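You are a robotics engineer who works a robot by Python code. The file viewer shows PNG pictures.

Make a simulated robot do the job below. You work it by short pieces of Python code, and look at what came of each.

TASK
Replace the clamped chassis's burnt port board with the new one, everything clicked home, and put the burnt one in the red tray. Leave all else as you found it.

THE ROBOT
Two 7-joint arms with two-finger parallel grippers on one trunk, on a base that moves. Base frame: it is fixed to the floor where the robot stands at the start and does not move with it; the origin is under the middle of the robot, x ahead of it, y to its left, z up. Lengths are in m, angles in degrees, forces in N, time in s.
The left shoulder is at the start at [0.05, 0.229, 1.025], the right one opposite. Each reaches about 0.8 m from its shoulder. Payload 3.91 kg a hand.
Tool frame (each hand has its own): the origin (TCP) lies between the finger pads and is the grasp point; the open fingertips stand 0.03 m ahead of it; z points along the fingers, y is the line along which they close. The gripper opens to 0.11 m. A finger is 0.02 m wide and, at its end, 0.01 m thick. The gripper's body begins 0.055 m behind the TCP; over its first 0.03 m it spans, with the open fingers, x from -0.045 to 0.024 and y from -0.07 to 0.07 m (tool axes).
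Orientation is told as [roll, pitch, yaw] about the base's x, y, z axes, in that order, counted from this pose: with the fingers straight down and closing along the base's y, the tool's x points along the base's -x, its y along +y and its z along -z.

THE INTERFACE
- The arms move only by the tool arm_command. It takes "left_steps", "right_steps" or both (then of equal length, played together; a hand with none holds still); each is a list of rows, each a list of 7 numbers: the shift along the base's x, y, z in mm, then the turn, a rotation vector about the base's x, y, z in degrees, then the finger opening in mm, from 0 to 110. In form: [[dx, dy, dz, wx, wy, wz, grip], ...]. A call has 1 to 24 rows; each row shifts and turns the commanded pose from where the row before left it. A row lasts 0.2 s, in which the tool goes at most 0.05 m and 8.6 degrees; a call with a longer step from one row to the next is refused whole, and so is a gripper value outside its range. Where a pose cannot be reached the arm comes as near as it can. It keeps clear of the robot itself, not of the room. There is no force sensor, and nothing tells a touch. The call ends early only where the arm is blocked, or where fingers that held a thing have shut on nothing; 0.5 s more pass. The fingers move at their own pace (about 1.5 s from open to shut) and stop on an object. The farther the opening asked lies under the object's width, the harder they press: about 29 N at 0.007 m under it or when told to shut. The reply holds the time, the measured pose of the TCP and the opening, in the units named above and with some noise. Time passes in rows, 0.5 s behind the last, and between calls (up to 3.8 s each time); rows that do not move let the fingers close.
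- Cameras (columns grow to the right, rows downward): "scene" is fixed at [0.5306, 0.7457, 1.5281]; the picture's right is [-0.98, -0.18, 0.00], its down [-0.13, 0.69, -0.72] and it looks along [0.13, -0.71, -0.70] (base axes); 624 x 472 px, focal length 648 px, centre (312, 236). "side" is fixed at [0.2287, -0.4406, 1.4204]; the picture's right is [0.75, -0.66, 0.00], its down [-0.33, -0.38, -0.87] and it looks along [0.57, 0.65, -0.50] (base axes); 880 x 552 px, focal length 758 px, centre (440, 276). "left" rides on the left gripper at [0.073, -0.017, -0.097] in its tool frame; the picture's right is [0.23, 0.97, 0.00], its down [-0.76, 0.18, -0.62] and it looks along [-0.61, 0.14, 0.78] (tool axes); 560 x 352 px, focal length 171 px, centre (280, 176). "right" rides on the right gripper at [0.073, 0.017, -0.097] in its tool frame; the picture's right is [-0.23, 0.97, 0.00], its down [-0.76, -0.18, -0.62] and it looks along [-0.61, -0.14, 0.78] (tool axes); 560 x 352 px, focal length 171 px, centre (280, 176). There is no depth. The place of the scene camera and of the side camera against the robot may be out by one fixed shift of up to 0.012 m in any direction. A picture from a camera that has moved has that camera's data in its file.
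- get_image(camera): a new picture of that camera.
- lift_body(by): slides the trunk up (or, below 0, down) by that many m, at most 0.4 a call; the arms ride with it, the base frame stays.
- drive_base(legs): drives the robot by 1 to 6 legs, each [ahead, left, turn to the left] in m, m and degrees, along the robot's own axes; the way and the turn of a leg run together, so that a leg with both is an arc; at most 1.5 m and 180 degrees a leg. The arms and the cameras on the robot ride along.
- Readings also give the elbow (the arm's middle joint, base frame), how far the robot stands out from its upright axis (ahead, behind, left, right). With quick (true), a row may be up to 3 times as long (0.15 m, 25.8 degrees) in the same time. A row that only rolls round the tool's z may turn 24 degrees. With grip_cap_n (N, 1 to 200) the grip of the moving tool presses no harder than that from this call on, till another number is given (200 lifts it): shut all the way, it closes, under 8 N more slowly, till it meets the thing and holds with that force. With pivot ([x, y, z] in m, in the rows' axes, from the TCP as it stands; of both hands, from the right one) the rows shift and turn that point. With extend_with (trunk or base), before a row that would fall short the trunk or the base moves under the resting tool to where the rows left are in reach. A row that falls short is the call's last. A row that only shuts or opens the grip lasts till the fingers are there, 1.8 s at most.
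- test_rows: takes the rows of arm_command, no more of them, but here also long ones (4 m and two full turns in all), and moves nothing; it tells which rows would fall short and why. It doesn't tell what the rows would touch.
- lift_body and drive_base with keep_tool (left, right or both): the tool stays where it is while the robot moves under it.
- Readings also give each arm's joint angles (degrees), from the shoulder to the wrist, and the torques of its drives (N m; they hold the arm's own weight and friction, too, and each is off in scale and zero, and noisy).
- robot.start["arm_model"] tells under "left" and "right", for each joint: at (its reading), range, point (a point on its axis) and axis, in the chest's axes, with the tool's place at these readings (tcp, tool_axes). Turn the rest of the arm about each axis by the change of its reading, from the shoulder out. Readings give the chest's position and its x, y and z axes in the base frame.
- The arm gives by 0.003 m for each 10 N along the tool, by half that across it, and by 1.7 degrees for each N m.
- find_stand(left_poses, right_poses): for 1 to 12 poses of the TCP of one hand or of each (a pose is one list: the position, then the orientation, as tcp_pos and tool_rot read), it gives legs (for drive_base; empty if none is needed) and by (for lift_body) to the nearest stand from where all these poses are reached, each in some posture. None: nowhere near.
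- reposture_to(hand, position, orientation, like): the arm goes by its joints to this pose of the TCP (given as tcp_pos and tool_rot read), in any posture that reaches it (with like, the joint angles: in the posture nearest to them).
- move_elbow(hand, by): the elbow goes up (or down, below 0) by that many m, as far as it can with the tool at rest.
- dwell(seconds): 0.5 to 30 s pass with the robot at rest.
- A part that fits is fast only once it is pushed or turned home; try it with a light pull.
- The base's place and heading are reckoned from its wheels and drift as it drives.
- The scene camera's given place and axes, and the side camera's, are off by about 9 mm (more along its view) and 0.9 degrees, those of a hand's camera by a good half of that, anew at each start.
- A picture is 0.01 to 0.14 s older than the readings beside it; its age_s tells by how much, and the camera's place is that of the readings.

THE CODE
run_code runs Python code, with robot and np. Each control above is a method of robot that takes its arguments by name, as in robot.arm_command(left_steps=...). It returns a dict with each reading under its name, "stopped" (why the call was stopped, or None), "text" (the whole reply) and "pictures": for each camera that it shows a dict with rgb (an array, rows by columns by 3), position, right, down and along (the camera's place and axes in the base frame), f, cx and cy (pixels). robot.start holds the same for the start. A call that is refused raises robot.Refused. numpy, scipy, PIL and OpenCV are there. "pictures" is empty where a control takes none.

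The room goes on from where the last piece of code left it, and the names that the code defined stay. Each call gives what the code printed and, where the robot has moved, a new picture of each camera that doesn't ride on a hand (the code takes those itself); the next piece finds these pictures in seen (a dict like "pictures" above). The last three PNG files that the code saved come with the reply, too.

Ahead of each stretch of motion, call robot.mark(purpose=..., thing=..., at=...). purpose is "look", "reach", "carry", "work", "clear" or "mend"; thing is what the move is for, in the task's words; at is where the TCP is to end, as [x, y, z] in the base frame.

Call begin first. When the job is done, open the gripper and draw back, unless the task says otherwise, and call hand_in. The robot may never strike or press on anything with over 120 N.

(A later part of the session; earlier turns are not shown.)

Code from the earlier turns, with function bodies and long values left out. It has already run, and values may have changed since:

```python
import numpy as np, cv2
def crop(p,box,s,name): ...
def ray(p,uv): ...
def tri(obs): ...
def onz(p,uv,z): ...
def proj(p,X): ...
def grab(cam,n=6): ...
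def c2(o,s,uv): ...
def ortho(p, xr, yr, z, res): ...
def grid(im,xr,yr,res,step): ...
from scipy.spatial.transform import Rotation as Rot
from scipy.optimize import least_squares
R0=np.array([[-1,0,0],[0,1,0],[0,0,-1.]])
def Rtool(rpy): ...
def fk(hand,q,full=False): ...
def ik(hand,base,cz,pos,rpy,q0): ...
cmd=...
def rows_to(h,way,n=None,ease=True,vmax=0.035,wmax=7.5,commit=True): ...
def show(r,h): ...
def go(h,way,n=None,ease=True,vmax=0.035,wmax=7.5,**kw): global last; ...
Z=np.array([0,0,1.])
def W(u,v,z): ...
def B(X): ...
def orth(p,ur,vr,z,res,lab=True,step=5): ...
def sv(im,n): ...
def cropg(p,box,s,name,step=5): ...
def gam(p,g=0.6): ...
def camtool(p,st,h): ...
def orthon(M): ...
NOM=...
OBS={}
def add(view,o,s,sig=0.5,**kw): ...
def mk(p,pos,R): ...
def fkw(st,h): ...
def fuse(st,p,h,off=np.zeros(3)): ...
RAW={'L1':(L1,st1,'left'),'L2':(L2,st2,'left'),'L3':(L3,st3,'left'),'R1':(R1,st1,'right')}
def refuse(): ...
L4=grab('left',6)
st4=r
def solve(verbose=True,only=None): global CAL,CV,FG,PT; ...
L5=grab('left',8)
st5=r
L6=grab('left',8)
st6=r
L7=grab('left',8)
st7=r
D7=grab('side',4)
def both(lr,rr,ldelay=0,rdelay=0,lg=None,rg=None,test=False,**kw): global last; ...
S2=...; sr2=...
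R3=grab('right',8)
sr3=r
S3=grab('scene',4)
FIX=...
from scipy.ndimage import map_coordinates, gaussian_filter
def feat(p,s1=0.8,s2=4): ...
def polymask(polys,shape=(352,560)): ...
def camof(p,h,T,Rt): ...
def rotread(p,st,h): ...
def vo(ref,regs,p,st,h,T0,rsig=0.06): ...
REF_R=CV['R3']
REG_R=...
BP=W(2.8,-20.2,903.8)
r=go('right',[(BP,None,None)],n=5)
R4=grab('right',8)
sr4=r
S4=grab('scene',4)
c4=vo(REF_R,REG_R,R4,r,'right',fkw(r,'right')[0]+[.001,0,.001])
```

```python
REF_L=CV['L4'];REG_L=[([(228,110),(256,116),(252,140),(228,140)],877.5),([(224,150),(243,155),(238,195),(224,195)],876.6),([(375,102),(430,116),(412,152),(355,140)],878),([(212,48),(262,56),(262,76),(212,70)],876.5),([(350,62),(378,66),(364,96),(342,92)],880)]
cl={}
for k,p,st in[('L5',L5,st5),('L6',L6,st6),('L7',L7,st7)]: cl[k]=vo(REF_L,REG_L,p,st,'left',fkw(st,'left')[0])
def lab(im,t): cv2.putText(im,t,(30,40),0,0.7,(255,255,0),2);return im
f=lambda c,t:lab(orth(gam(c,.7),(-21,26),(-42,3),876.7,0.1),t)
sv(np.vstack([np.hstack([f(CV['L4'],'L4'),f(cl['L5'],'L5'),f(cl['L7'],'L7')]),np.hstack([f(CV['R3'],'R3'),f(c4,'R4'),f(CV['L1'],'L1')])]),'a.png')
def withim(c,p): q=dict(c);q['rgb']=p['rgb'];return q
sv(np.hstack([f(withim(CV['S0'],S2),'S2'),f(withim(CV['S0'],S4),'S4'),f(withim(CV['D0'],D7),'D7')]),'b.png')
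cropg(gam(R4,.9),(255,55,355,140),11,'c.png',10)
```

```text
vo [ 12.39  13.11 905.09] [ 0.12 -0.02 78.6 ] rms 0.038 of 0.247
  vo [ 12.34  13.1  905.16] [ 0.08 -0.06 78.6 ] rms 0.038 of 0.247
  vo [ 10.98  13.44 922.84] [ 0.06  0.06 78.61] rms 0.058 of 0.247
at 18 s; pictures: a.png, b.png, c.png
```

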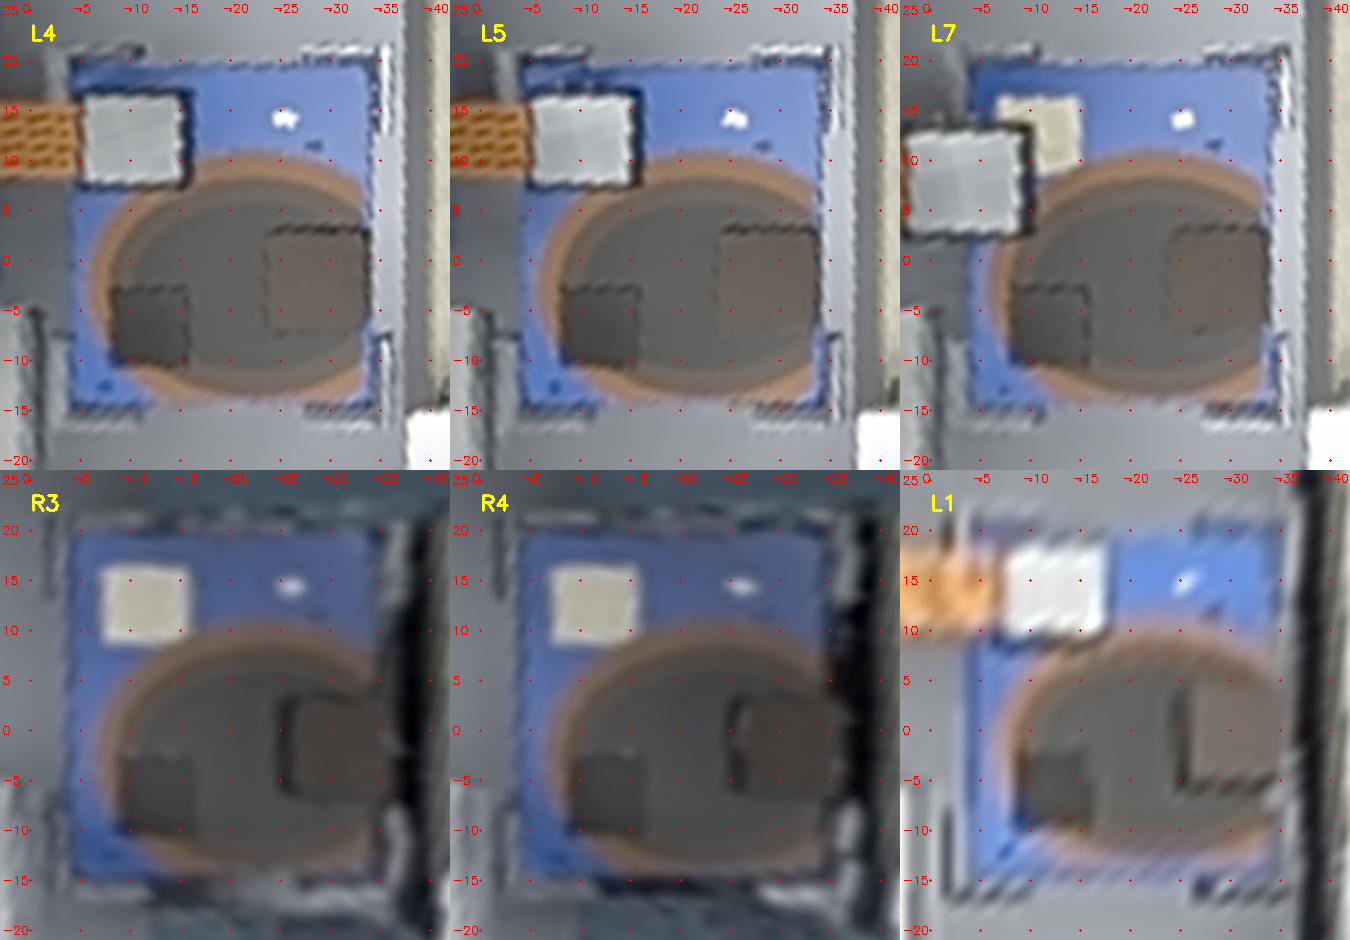

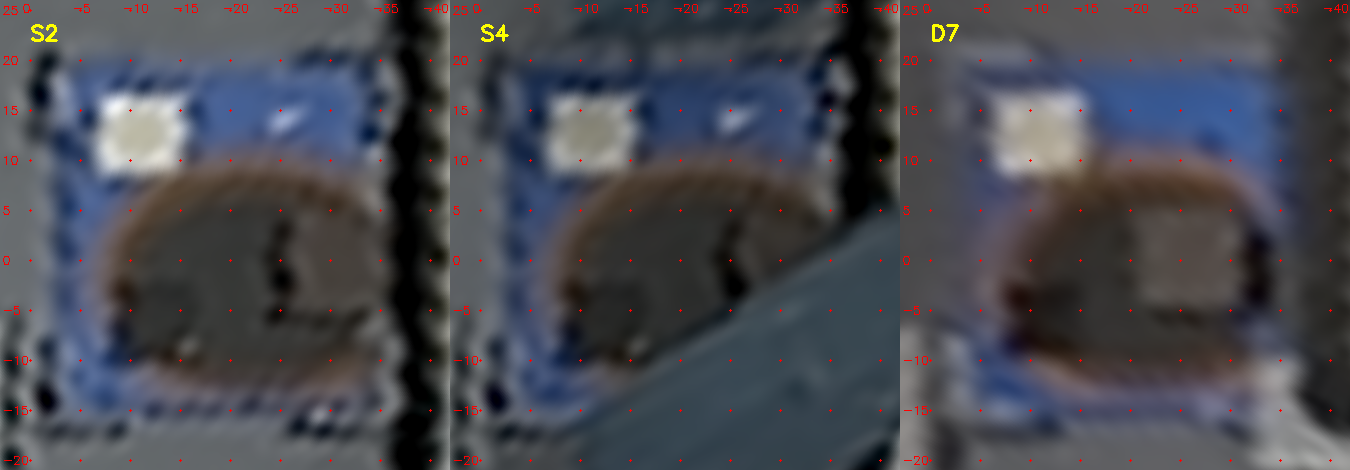

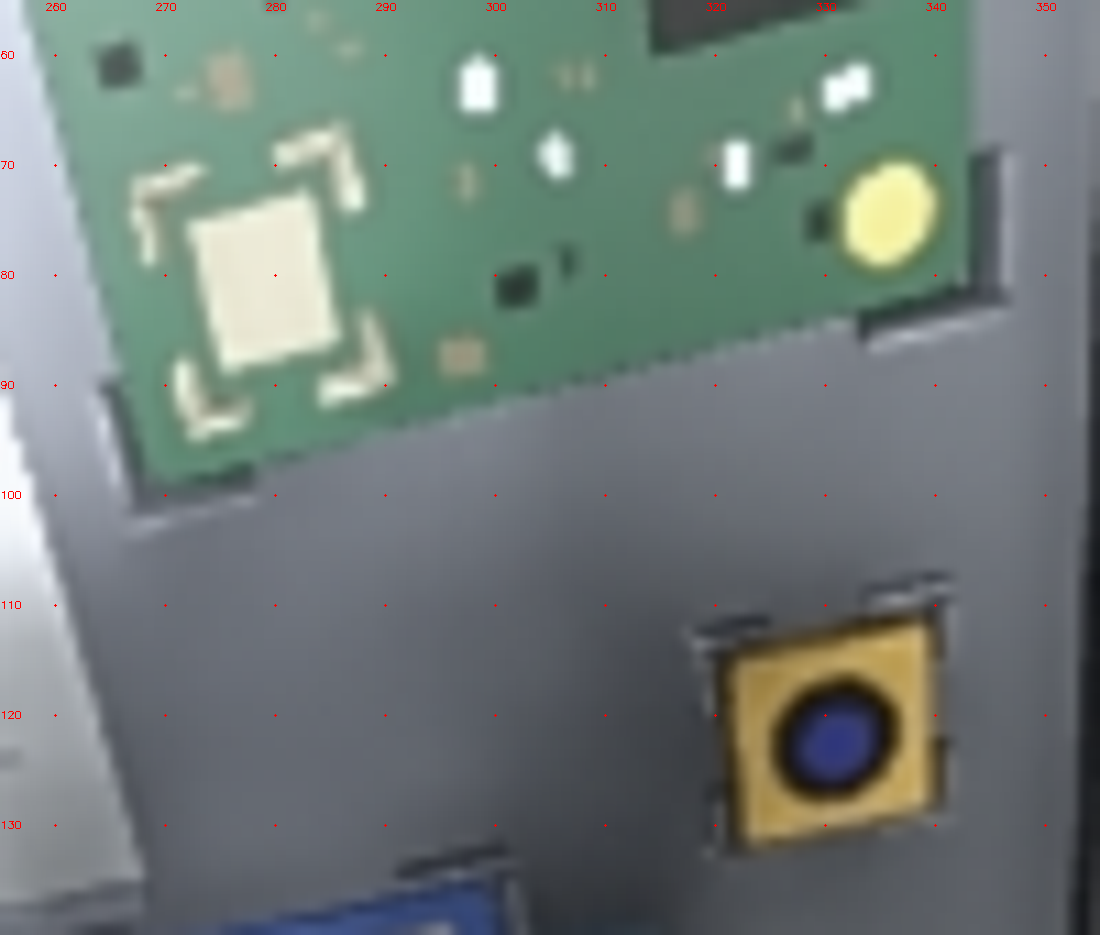

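```python
print(B(fuse(sr4,R4,'right')),[B(fuse(s,p,'left')) for s,p in((st4,L4),(st5,L5),(st6,L6))])
rows=rows_to('right',[(W(2.8,-20.2,907.3),None,None)],n=1)+[[0,0,0,0,0,0,26]];cmd['right']['g']=26
r=robot.arm_command(right_steps=rows,grip_cap_n=25);show(r,'right');last=r
R5=grab('right',8);sr5=r;S5=grab('scene',4);print(B(fkw(r,'right')[0]),B(fuse(r,R5,'right')),r['left_gripper_width'])
c5=vo(REF_R,REG_R,R5,r,'right',fkw(r,'right')[0]+[.001,0,.001])
cropg(gam(R5,.7),(230,110,340,200),10,'a.png',10)
cropg(gam(S5,.7),(175,230,245,285),14,'b.png',10)
```

```text
[  2.7316 -18.6916 908.8777] [array([ 12.5937,  13.1686, 904.98  ]), array([ 13.0803,  13.1995, 905.0149]), array([ 13.0021,  13.1661, 905.1287])]
right t 19.0 stopped None | cmd [0.7787 0.1596 0.9073] pos [0.7784, 0.1613, 0.9087] rot [0.1, -0.3, -101.6] w 0.0256 
   q [110.2, 4.1, -103.6, 78.9, -67.8, 82.9, -7.5] tau [16.84, 1.58, 4.9, -1.26, -0.1, -0.12, 0.05] chest [0.3201, 0.1176, 1.026]
[  1.6607 -18.3261 907.3166] [  1.8137 -18.1127 908.977 ] 0.0055
  vo [  2.42 -18.12 908.74] [   0.16   -0.26 -101.55] rms 0.027 of 0.181
at 19 s; pictures: scene, side, a.png, b.png
```

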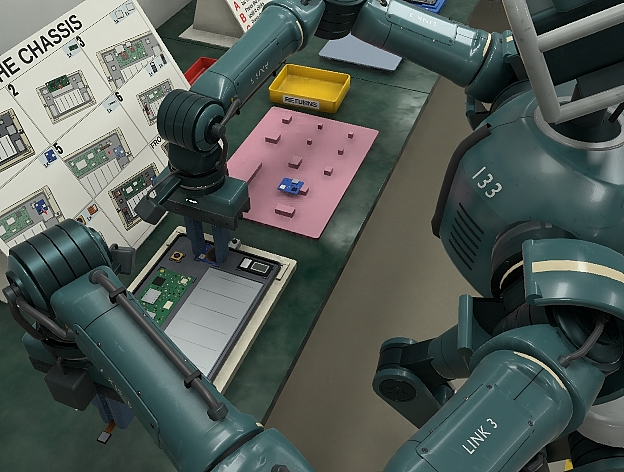

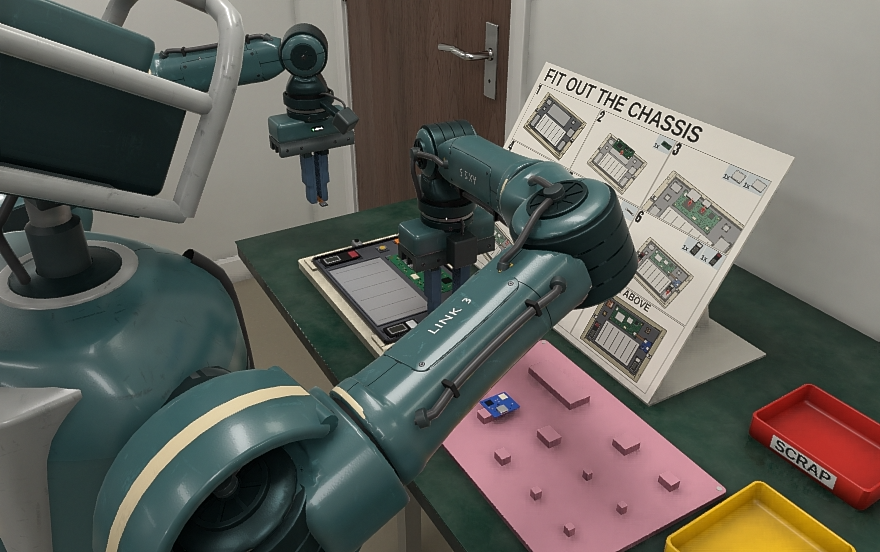

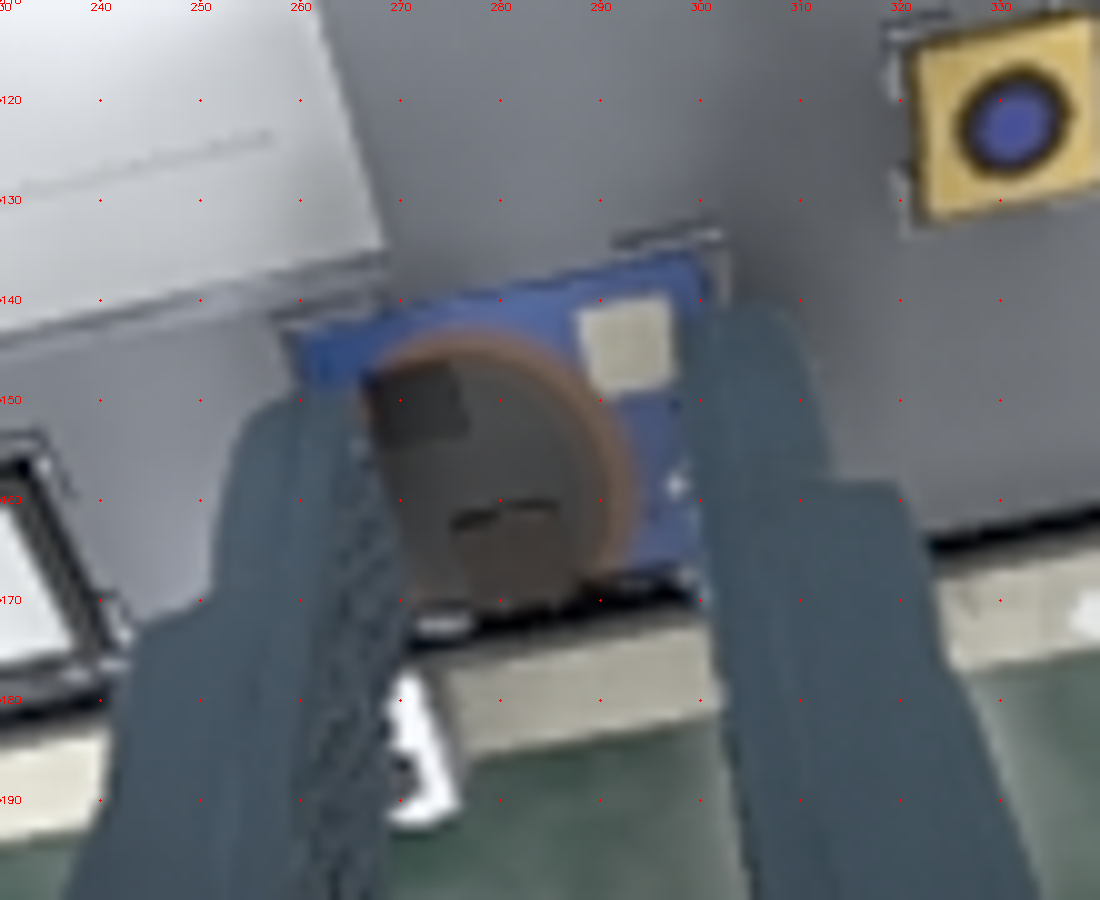

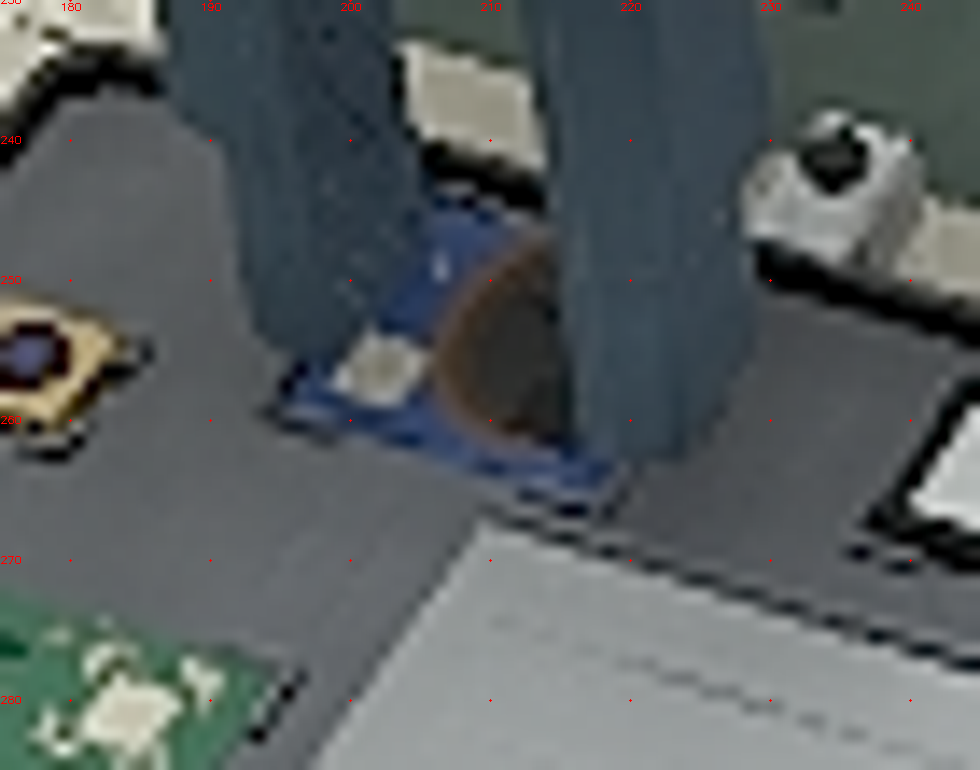

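```python
def tilt(th,yaw=-101.45):
    Rz=Rot.from_euler('z',yaw,degrees=True);ax=Rz.apply([0,1,0])
    return (Rot.from_rotvec(ax*np.radians(th))*Rz).as_euler('xyz',degrees=True)
COR=np.array([-0.01,0,0.03])
def tcp_for(corner,rpy): return np.array(corner)-Rtool(rpy)@COR
T25=tilt(25);print(T25,Rtool(T25))
q=np.array(sr5['right_joint angles'])
for nm,c,rpy in[('seat',W(2.6,-21.5,875),T25),('new',W(-38,-201,873),T25),('tray',[0.90,-0.26,0.87],T25),('tray',[0.90,-0.26,0.87],tilt(25,-130)),('tray hi',[0.90,-0.26,0.93],tilt(25,-130))]:
    qq,e=ik('right',(0.32,0.118,0),1.026,tcp_for(c,rpy),rpy,q);print(nm,qq.round(0),round(e,2))
way=[(W(2.8,-20,911.5),None,40),(tcp_for(W(2.7,-22.2,881),T25),T25,40)]
print(robot.test_rows(right_steps=rows_to('right',way,vmax=0.006,commit=False))['text'])
```

```text
[   0.     25.   -101.45] [[ 0.1799  0.9801  0.0839]
 [ 0.8883 -0.1985  0.4142]
 [ 0.4226  0.     -0.9063]]
seat [103.  22. -96.  96. -76.  62.  -5.] 0.0
new [105.  57. -97. 124. -75.  66. -13.] 0.0
tray [ 99.  50. -98.  52. -61.  87. -76.] 0.0
tray [101.  58. -98.  70. -69.  73. -41.] 0.0
tray hi [108.  56. -98.  66. -68.  80. -40.] 0.0
every row is in reach
at 19 s; pictures: scene, side
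```

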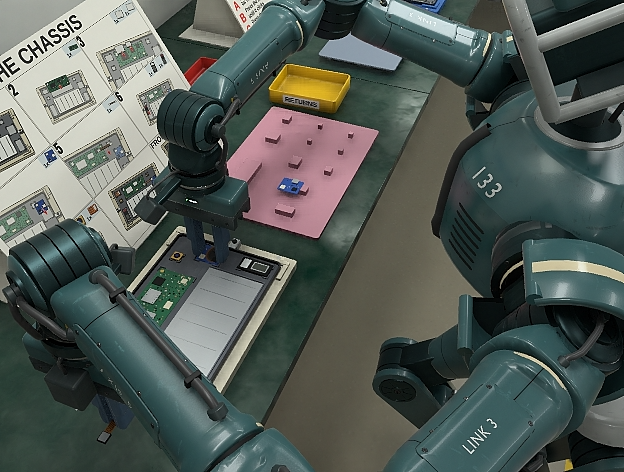

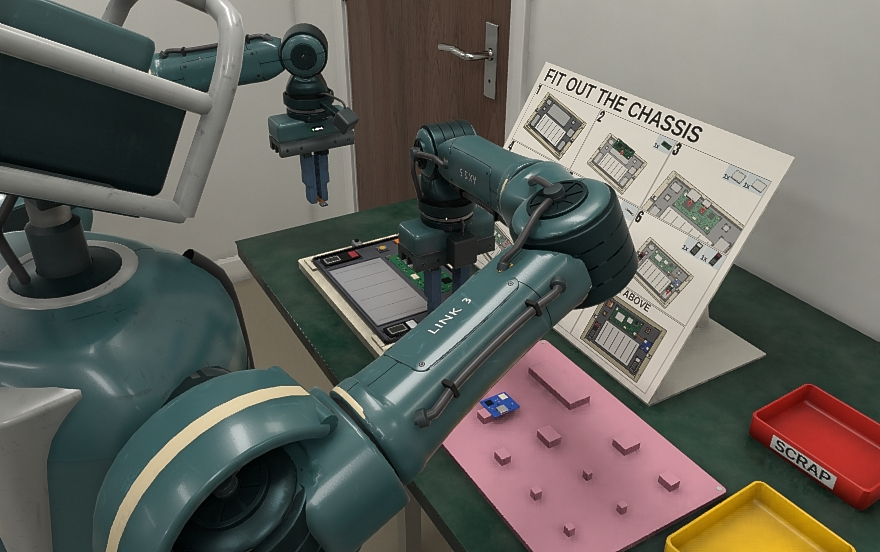

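```python
robot.mark(purpose='mend',thing='burnt port board: grip anew with the fingertip corners',at=list(map(float,tcp_for(W(2.7,-21.5,875),T25))))
way=[(W(2.8,-20,912),None,39),(tcp_for(W(2.7,-22.2,881),T25),T25,39)]
r=go('right',way,vmax=0.005,wmax=6)
R6=grab('right',8);sr6=r;S6=grab('scene',4);print(B(fkw(r,'right')[0]),B(fuse(r,R6,'right')),B(cmd['right']['p']))
REG_R2=REG_R[:2]+REG_R[3:]
c6=vo(REF_R,REG_R2,R6,r,'right',fuse(r,R6,'right'));print('corner',B(c6['T']+c6['Rt']@COR))
cropg(gam(R6,.7),(190,70,380,220),6,'a.png',10)
cropg(gam(S6,.7),(175,220,245,285),14,'b.png',10)
```

```text
right t 20.9 stopped None | cmd [0.7775 0.1542 0.9124] pos [0.7781, 0.156, 0.9116] rot [0.0, 25.1, -101.6] w 0.0386 
   q [106.1, 21.0, -99.2, 96.1, -73.0, 60.3, -5.9] tau [17.68, 0.5, 6.2, -0.8, -0.1, -0.58, 0.02] chest [0.3206, 0.1173, 1.0247]
[  1.6061 -23.8974 912.1955] [  3.185  -23.8595 912.2466] [  2.7032 -25.8155 912.4154]
  vo [  2.74 -25.09 912.81] [   0.05   25.21 -101.6 ] rms 0.061 of 0.152
corner [  2.7744 -21.3557 881.4081]
at 21 s; pictures: scene, side, a.png, b.png
```

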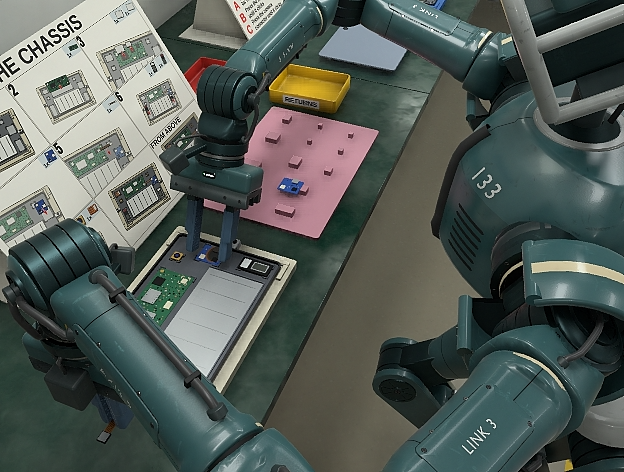

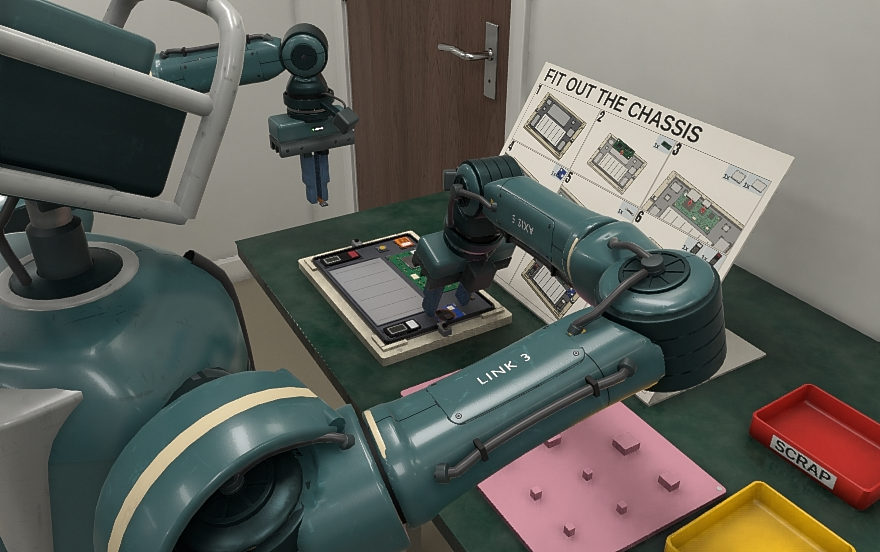

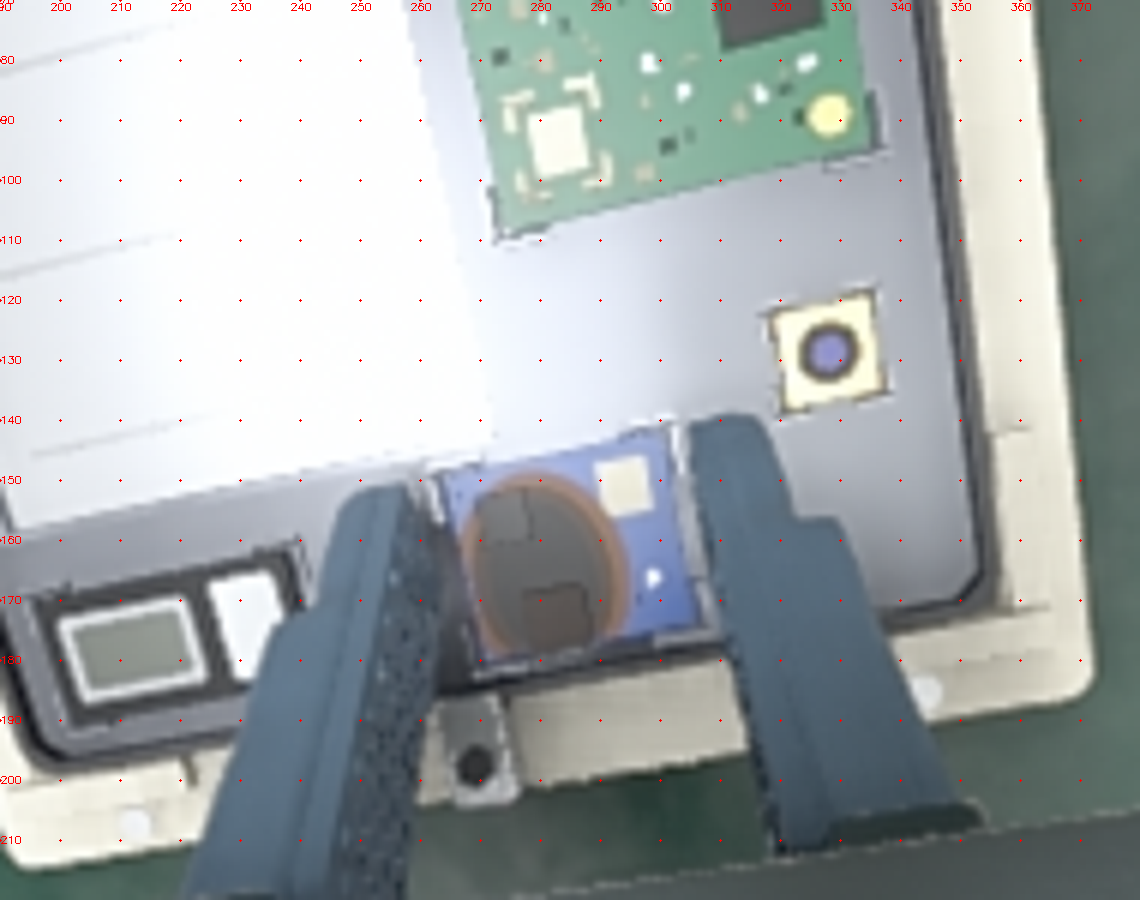

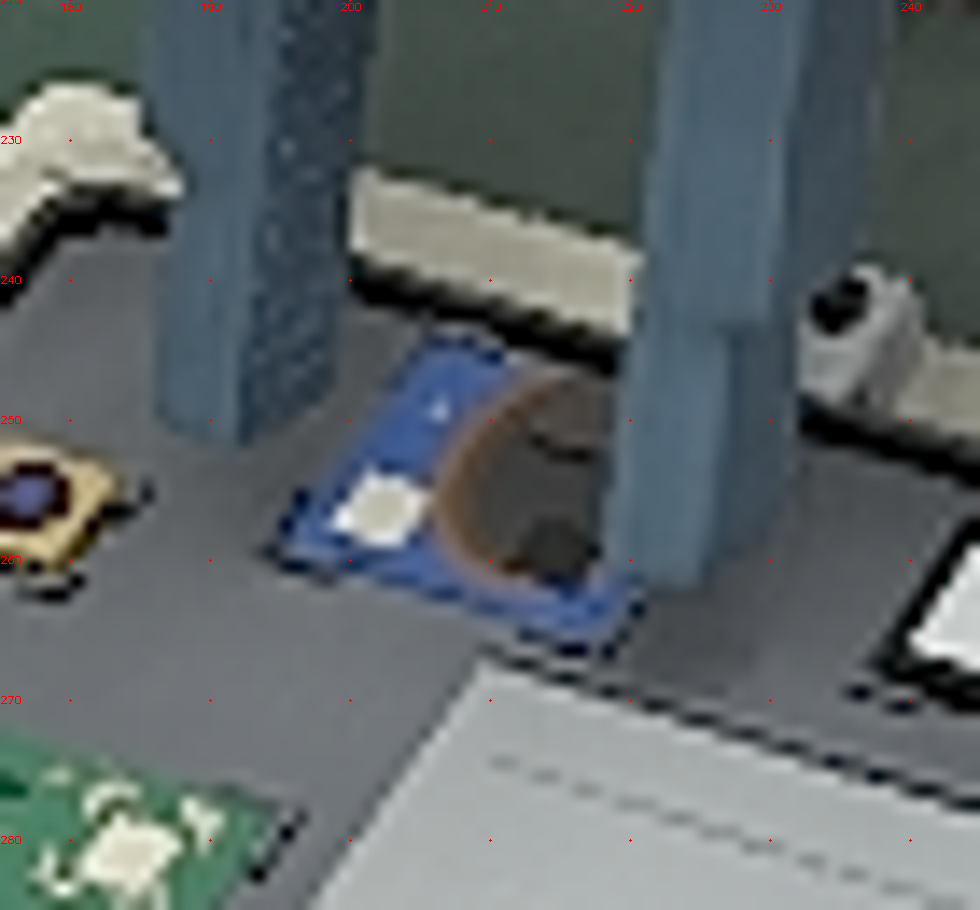

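```python
D9=grab('side',4)
add('R6',(190,70),6,lens=(828,352),clamp=(474,766),gold1=(829,115),spg=(132,648),bsock=(623,486),msock=(559,142),bw=(654,578))
RAW['R6']=(R6,sr6,'right')
FIX+=[('S0','R6',1,1,.0386,c2((175,220),14,(241,447))),('S0','R6',1,-1,.0386,c2((175,220),14,(335,388)))]
refuse();solve(only=['portconn','gold1','lens','bsock','bchip','msock','bw'])
print('corner',B(CV['R6']['T']+CV['R6']['Rt']@COR))
REF_T=CV['R6'];REG_T=[([(262,45),(332,35),(334,95),(273,110)],876.8),([(318,116),(340,114),(341,138),(322,140)],878),([(196,170),(226,164),(228,188),(200,194)],878.5),([(345,120),(370,120),(374,190),(348,194)],875),([(190,196),(222,194),(218,214),(192,216)],875)]
r=go('right',[(tcp_for(W(2.7,-22.9,874.2),T25),None,None)],n=5)
R7=grab('right',8);sr7=r;S7=grab('scene',4);D10=grab('side',4);print(B(fkw(r,'right')[0]),B(fuse(r,R7,'right')),B(cmd['right']['p']))
c7=vo(REF_T,REG_T,R7,r,'right',fuse(r,R7,'right'));print('corner',B(c7['T']+c7['Rt']@COR))
cropg(gam(R7,.9),(230,110,340,210),9,'a.png',10)
sv(np.hstack([cropg(gam(S7,.7),(175,220,245,285),10,None,10),cropg(gam(D10,.7),(410,275,480,340),10,None,10)]),'b.png')
```

```text
L1 [ -62.1  161.2 1041.8] [ -61.6  161.7 1041.2] [ 0.    0.1  -0.03] [0.0, 0.1, 0.0]
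L2 [  7.5  20.2 973.6] [  7.6  19.3 974.8] [ 0.22  0.07 78.6 ] [0.2, 0.0, 78.6]
L3 [ 13.6  12.2 934.9] [ 13.1  12.4 934.7] [ 0.28 -0.01 78.53] [0.3, 0.0, 78.5]
L4 [ 12.6  13.2 905. ] [ 12.6  13.3 904.6] [ 0.22 -0.08 78.58] [0.2, 0.0, 78.6]
R1 [ -88.  -193.9 1077.8] [ -87.6 -193.5 1078.3] [0.05 0.06 0.01] [0.0, 0.1, 0.0]
R2 [  2.6 -18.9 965.5] [  2.8 -19.1 965.2] [  -0.15    0.15 -101.61] [-0.2, 0.2, -101.6]
R3 [  2.7 -17.7 912.8] [  2.6 -18.1 912.2] [   0.05   -0.26 -101.59] [0.1, -0.3, -101.6]
R6 [  3.2 -23.9 912.2] [  2.7 -23.8 912.8] [   0.14   25.09 -101.61] [0.0, 25.1, -101.6]
cal [-7.36 -0.77  9.44 -0.17 -0.18 -0.12  4.19 -2.1  -0.85  0.   -0.02 -0.2  -0.42  0.85 -0.15] 
sd  [0.46 0.37 0.52 0.13 0.18 0.11 0.51 0.41 0.55 0.13 0.18 0.11 0.1  0.12 0.3 ]
S0 [-6.03  0.98 -2.75  0.29  0.11  0.48] 
D0 [ 2.39  1.17 -7.   -0.51  0.36 -0.45] 
L1 [ 0.07  0.04 -0.06  0.02 -0.01  0.  ] [ -61.73  161.6  1041.35]
L2 [ 0.04  0.21  0.06  0.02 -0.    0.02] [  7.58  19.83 974.42]
R1 [-0.03 -0.05  0.03  0.01  0.01 -0.01] [ -87.76 -193.71 1078.15]
L3 [-0.03  0.13 -0.11  0.   -0.   -0.04] [ 13.25  12.45 934.64]
L4 [ 0.41  0.3   0.38  0.   -0.    0.02] [ 12.94  13.65 905.14]
R2 [-0.16  0.04 -0.1  -0.01  0.01 -0.02] [  2.58 -18.98 965.19]
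R3 [-0.09 -0.24 -0.05 -0.01  0.01  0.02] [  2.57 -18.2  912.33]
R6 [-0.15 -0.49 -0.1  -0.02  0.01  0.  ] [  2.8  -24.31 912.48]
rms 0.39794909980926385 []
fing [-0.3  0.1  0.1 -0.4 -0.1  0.4  0.  -0.7  0.5 -0.3  0.1 -0.6  0.2 -0.5 -0.2 -0.1  0.2 -1.   0.5 -0.1 -0.1 -1.7  0.3 -2.  -0.4  0.9  0.3  1.2 -1.4  0.1 -1.
  0.6  0.8 -0.2 -1.   0.2 -0.6 -0.5  0.3  0.4  1.1 -0.8 -0.7 -0.2  0.4 -1.4 -1.1 -0.2  0.5 -1.1 -1.  -0.2 -0.3 -0.2]
bchip [ -6.68 -12.25 876.89] [0.33 0.31 0.76]
bsock [ 12.47 -10.9  877.09] [0.32 0.37 0.71]
bw [ 14.33 -25.53 877.27] [0.28 0.29 0.72]
gold1 [ 49.58  33.13 876.7 ] [0.29 0.29 0.65]
lens [ 44.61   2.12 878.96] [0.27 0.27 0.62]
msock [ 12.39  38.08 877.28] [0.32 0.34 0.96]
portconn [ 12.52 -11.13 879.22] [0.28 0.31 0.65]
corner [  2.8398 -20.6491 881.0677]
right t 22.1 stopped None | cmd [0.7774 0.1535 0.9056] pos [0.7775, 0.1538, 0.9054] rot [0.2, 25.0, -101.7] w 0.0386 
   q [105.6, 21.2, -99.5, 96.4, -73.5, 59.9, -5.9] tau [16.51, 0.69, 5.32, -0.59, -0.22, -0.46, 0.0] chest [0.3204, 0.1174, 1.0247]
[  1.6541 -25.1313 906.8806] [  3.6322 -25.6613 905.8919] [  2.7032 -26.5155 905.6154]
  vo [  2.91 -25.33 907.19] [   0.05   24.98 -101.6 ] rms 0.027 of 0.187
corner [  2.9377 -21.7322 875.7736]
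at 22 s; pictures: scene, side, a.png, b.png
```

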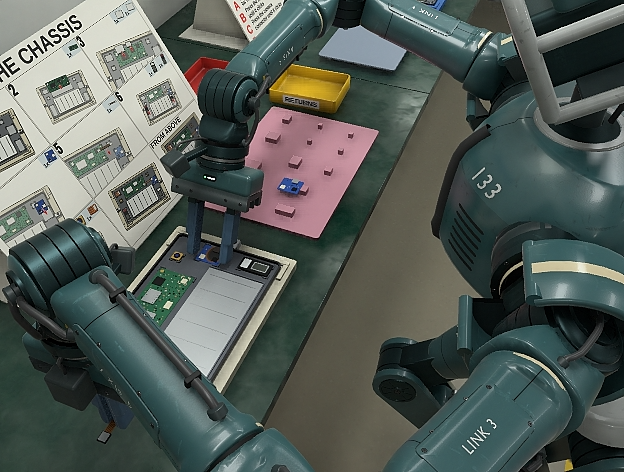

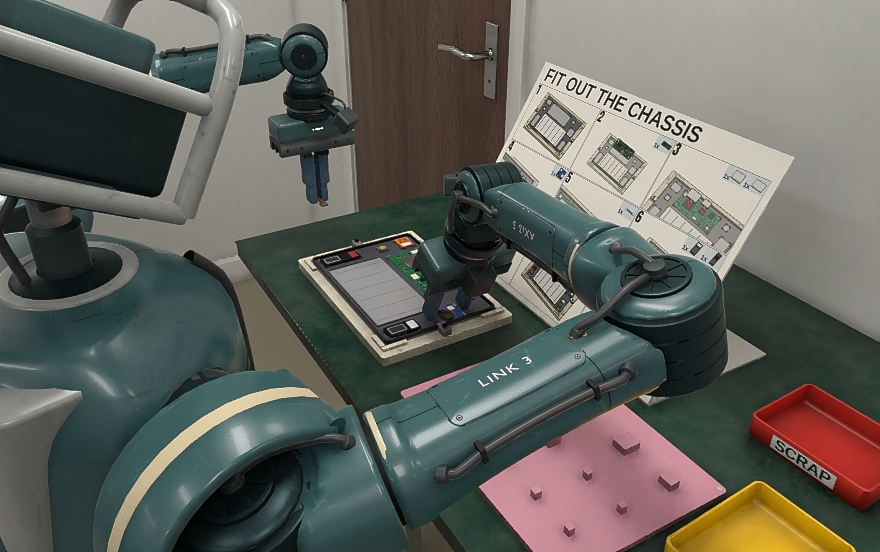

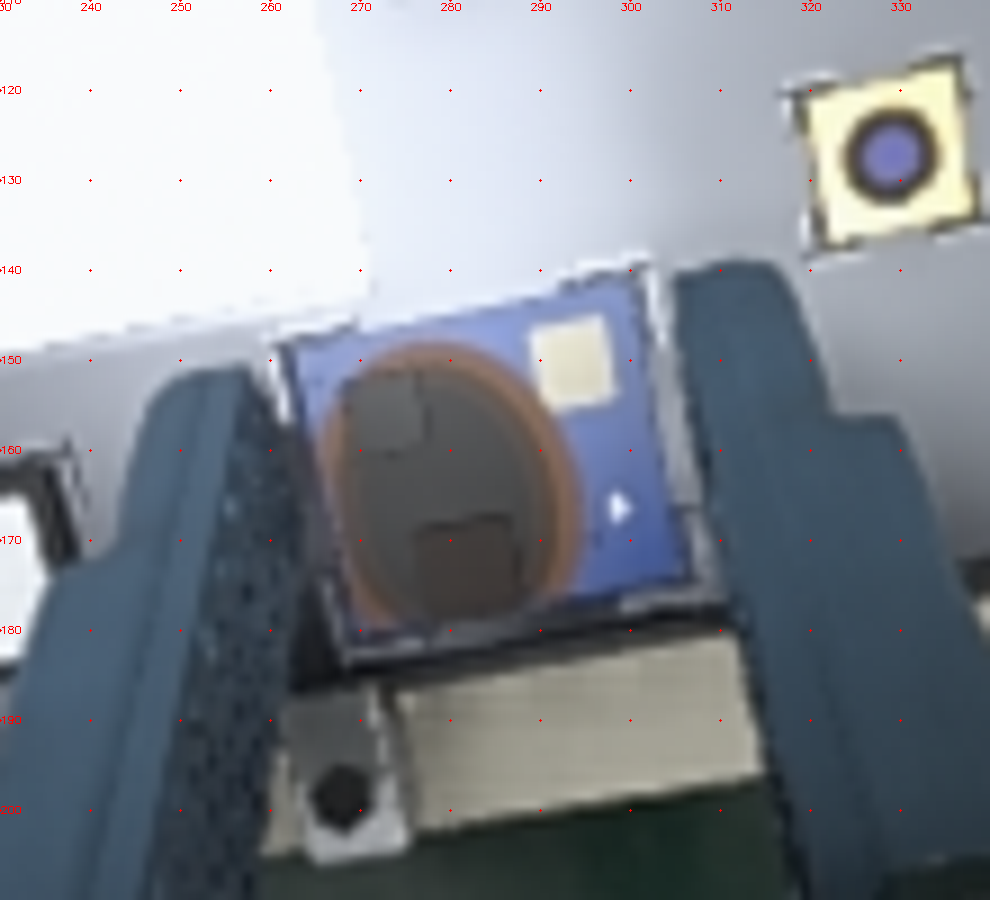

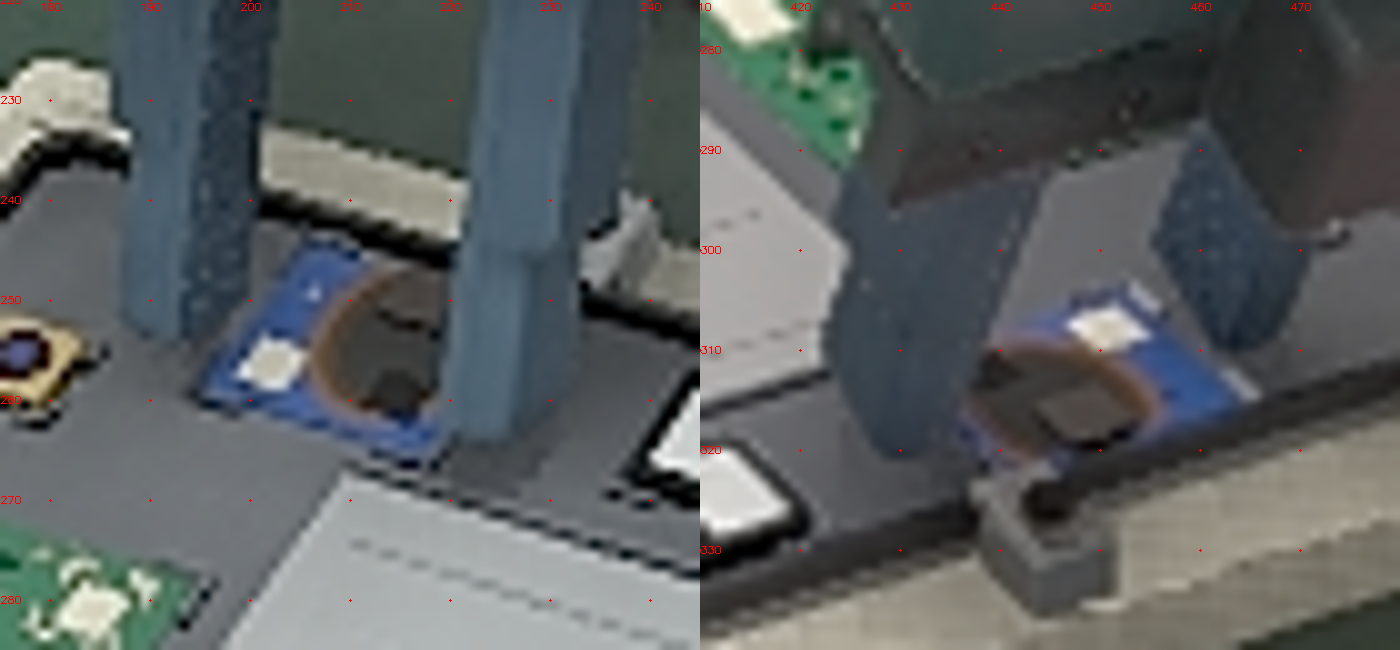

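```python
rows=rows_to('right',[(tcp_for(W(2.55,-22.9,874.7),T25),None,None)],n=1)+[[0,0,0,0,0,0,26]];cmd['right']['g']=26
r=robot.arm_command(right_steps=rows,grip_cap_n=25);show(r,'right');last=r
R8=grab('right',8);sr8=r;S8=grab('scene',4);D11=grab('side',4);print(B(fkw(r,'right')[0]),B(fuse(r,R8,'right')),B(cmd['right']['p']))
c8=vo(REF_T,REG_T,R8,r,'right',fuse(r,R8,'right'));print('corner',B(c8['T']+c8['Rt']@COR))
cropg(gam(R8,.9),(230,110,340,210),9,'a.png',10)
sv(np.hstack([cropg(gam(S8,.7),(175,220,245,285),10,None,10),cropg(gam(D11,.7),(410,275,480,340),10,None,10)]),'b.png')
```

```text
right t 23.0 stopped None | cmd [0.7772 0.1535 0.9061] pos [0.7772, 0.1538, 0.9054] rot [0.1, 25.0, -101.7] w 0.033 
   q [105.6, 21.3, -99.5, 96.4, -73.4, 59.9, -5.8] tau [18.22, 0.53, 5.78, -0.87, 0.05, -0.38, -0.04] chest [0.3205, 0.1174, 1.0247]
[  1.9316 -25.6308 907.0179] [  3.3615 -25.7561 905.9051] [  2.5532 -26.5155 906.1154]
  vo [  2.64 -25.46 907.19] [  -0.01   25.04 -101.66] rms 0.026 of 0.187
corner [  2.6431 -21.8236 875.7762]
at 23 s; pictures: scene, side, a.png, b.png
```

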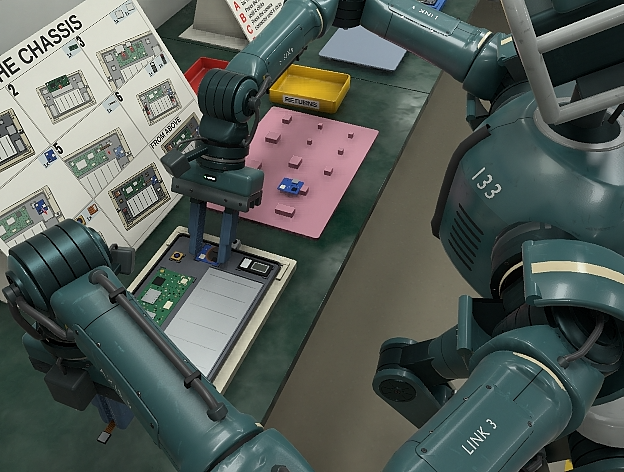

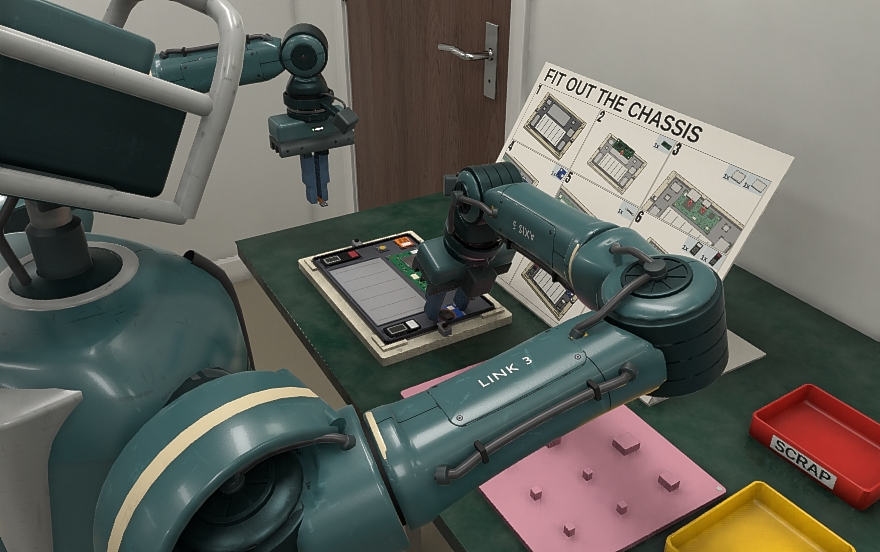

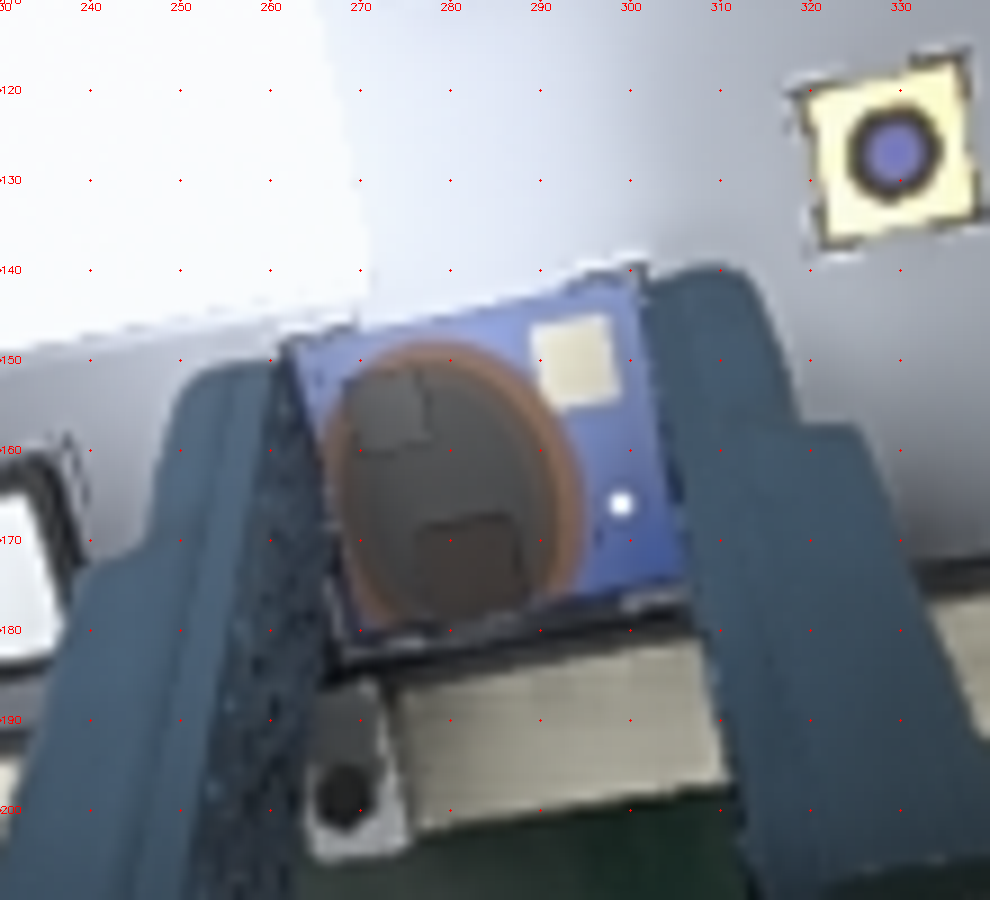

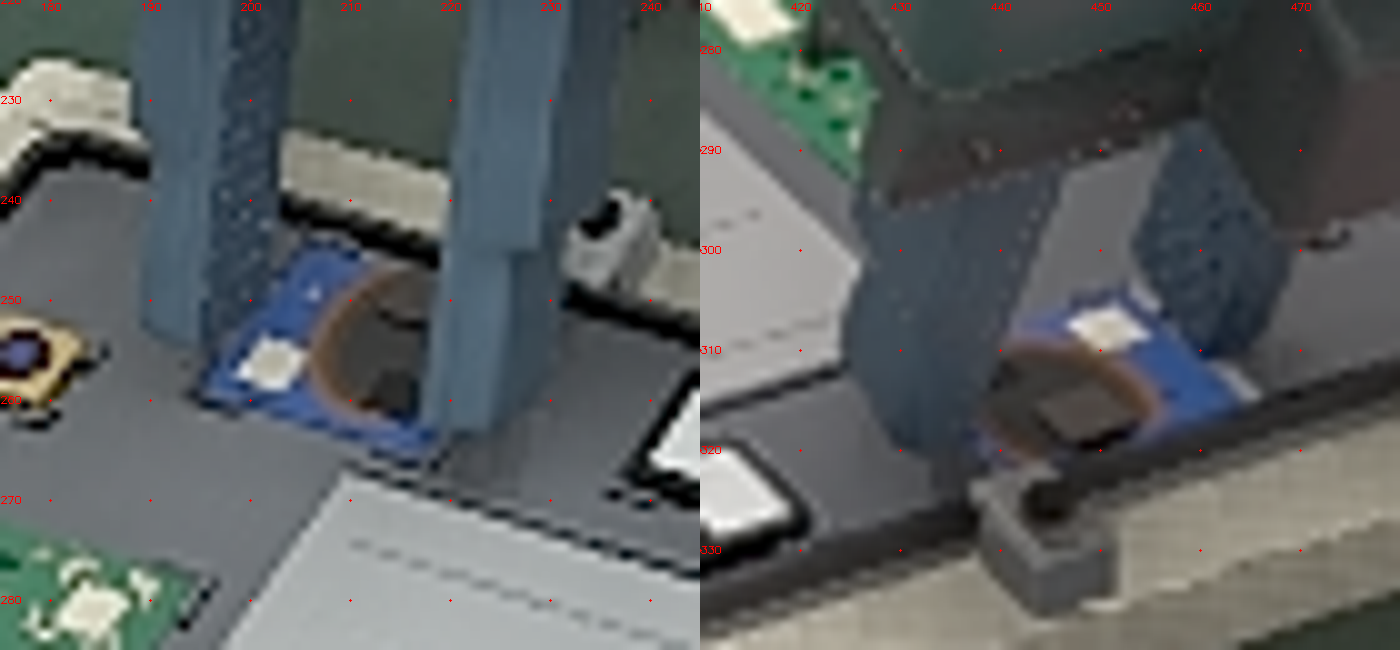

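```python
SEAT=cmd['right']['p'].copy()
robot.mark(purpose='work',thing='burnt port board: pull it out',at=list(map(float,SEAT+Z*0.016)))
r=go('right',[(SEAT+Z*0.0022,None,None)],n=2)
R9=grab('right',8);sr9=r;c9=vo(REF_T,REG_T,R9,r,'right',fuse(r,R9,'right'))
r=go('right',[(SEAT+Z*0.016,None,None)],n=8,ease=False)
R10=grab('right',8);sr10=r;S10=grab('scene',4);D12=grab('side',4);c10=vo(REF_T,REG_T,R10,r,'right',fuse(r,R10,'right'));print(B(cmd['right']['p']))
sv(np.hstack([cropg(gam(p,0.9),(245,120,335,200),8,None,10) for p in (R9,R10)]),'a.png')
sv(np.hstack([cropg(gam(S10,.7),(175,220,245,285),10,None,10),cropg(gam(D12,.7),(410,275,480,340),10,None,10)]),'b.png')
```

```text
right t 23.6 stopped None | cmd [0.7772 0.1535 0.9083] pos [0.7773, 0.1538, 0.9054] rot [-0.1, 24.9, -101.6] w 0.033 
   q [105.6, 21.2, -99.5, 96.4, -73.4, 60.0, -5.8] tau [20.89, 0.35, 7.43, -1.37, 0.22, -0.54, -0.02] chest [0.3208, 0.1174, 1.0246]
  vo [  2.68 -25.41 907.22] [  -0.09   24.96 -101.68] rms 0.025 of 0.187
right t 25.5 stopped None | cmd [0.7772 0.1535 0.9221] pos [0.7774, 0.1547, 0.9213] rot [0.0, 25.0, -101.7] w 0.033 
   q [106.8, 21.2, -98.3, 95.8, -72.0, 61.6, -6.2] tau [18.38, 0.74, 6.21, -1.23, 0.09, -0.4, -0.07] chest [0.3206, 0.1174, 1.0247]
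  vo [  3.09 -25.51 922.45] [  -0.06   25.09 -101.68] rms 0.03 of 0.187
[  2.5532 -26.5155 922.1154]
at 26 s; pictures: scene, side, a.png, b.png
```

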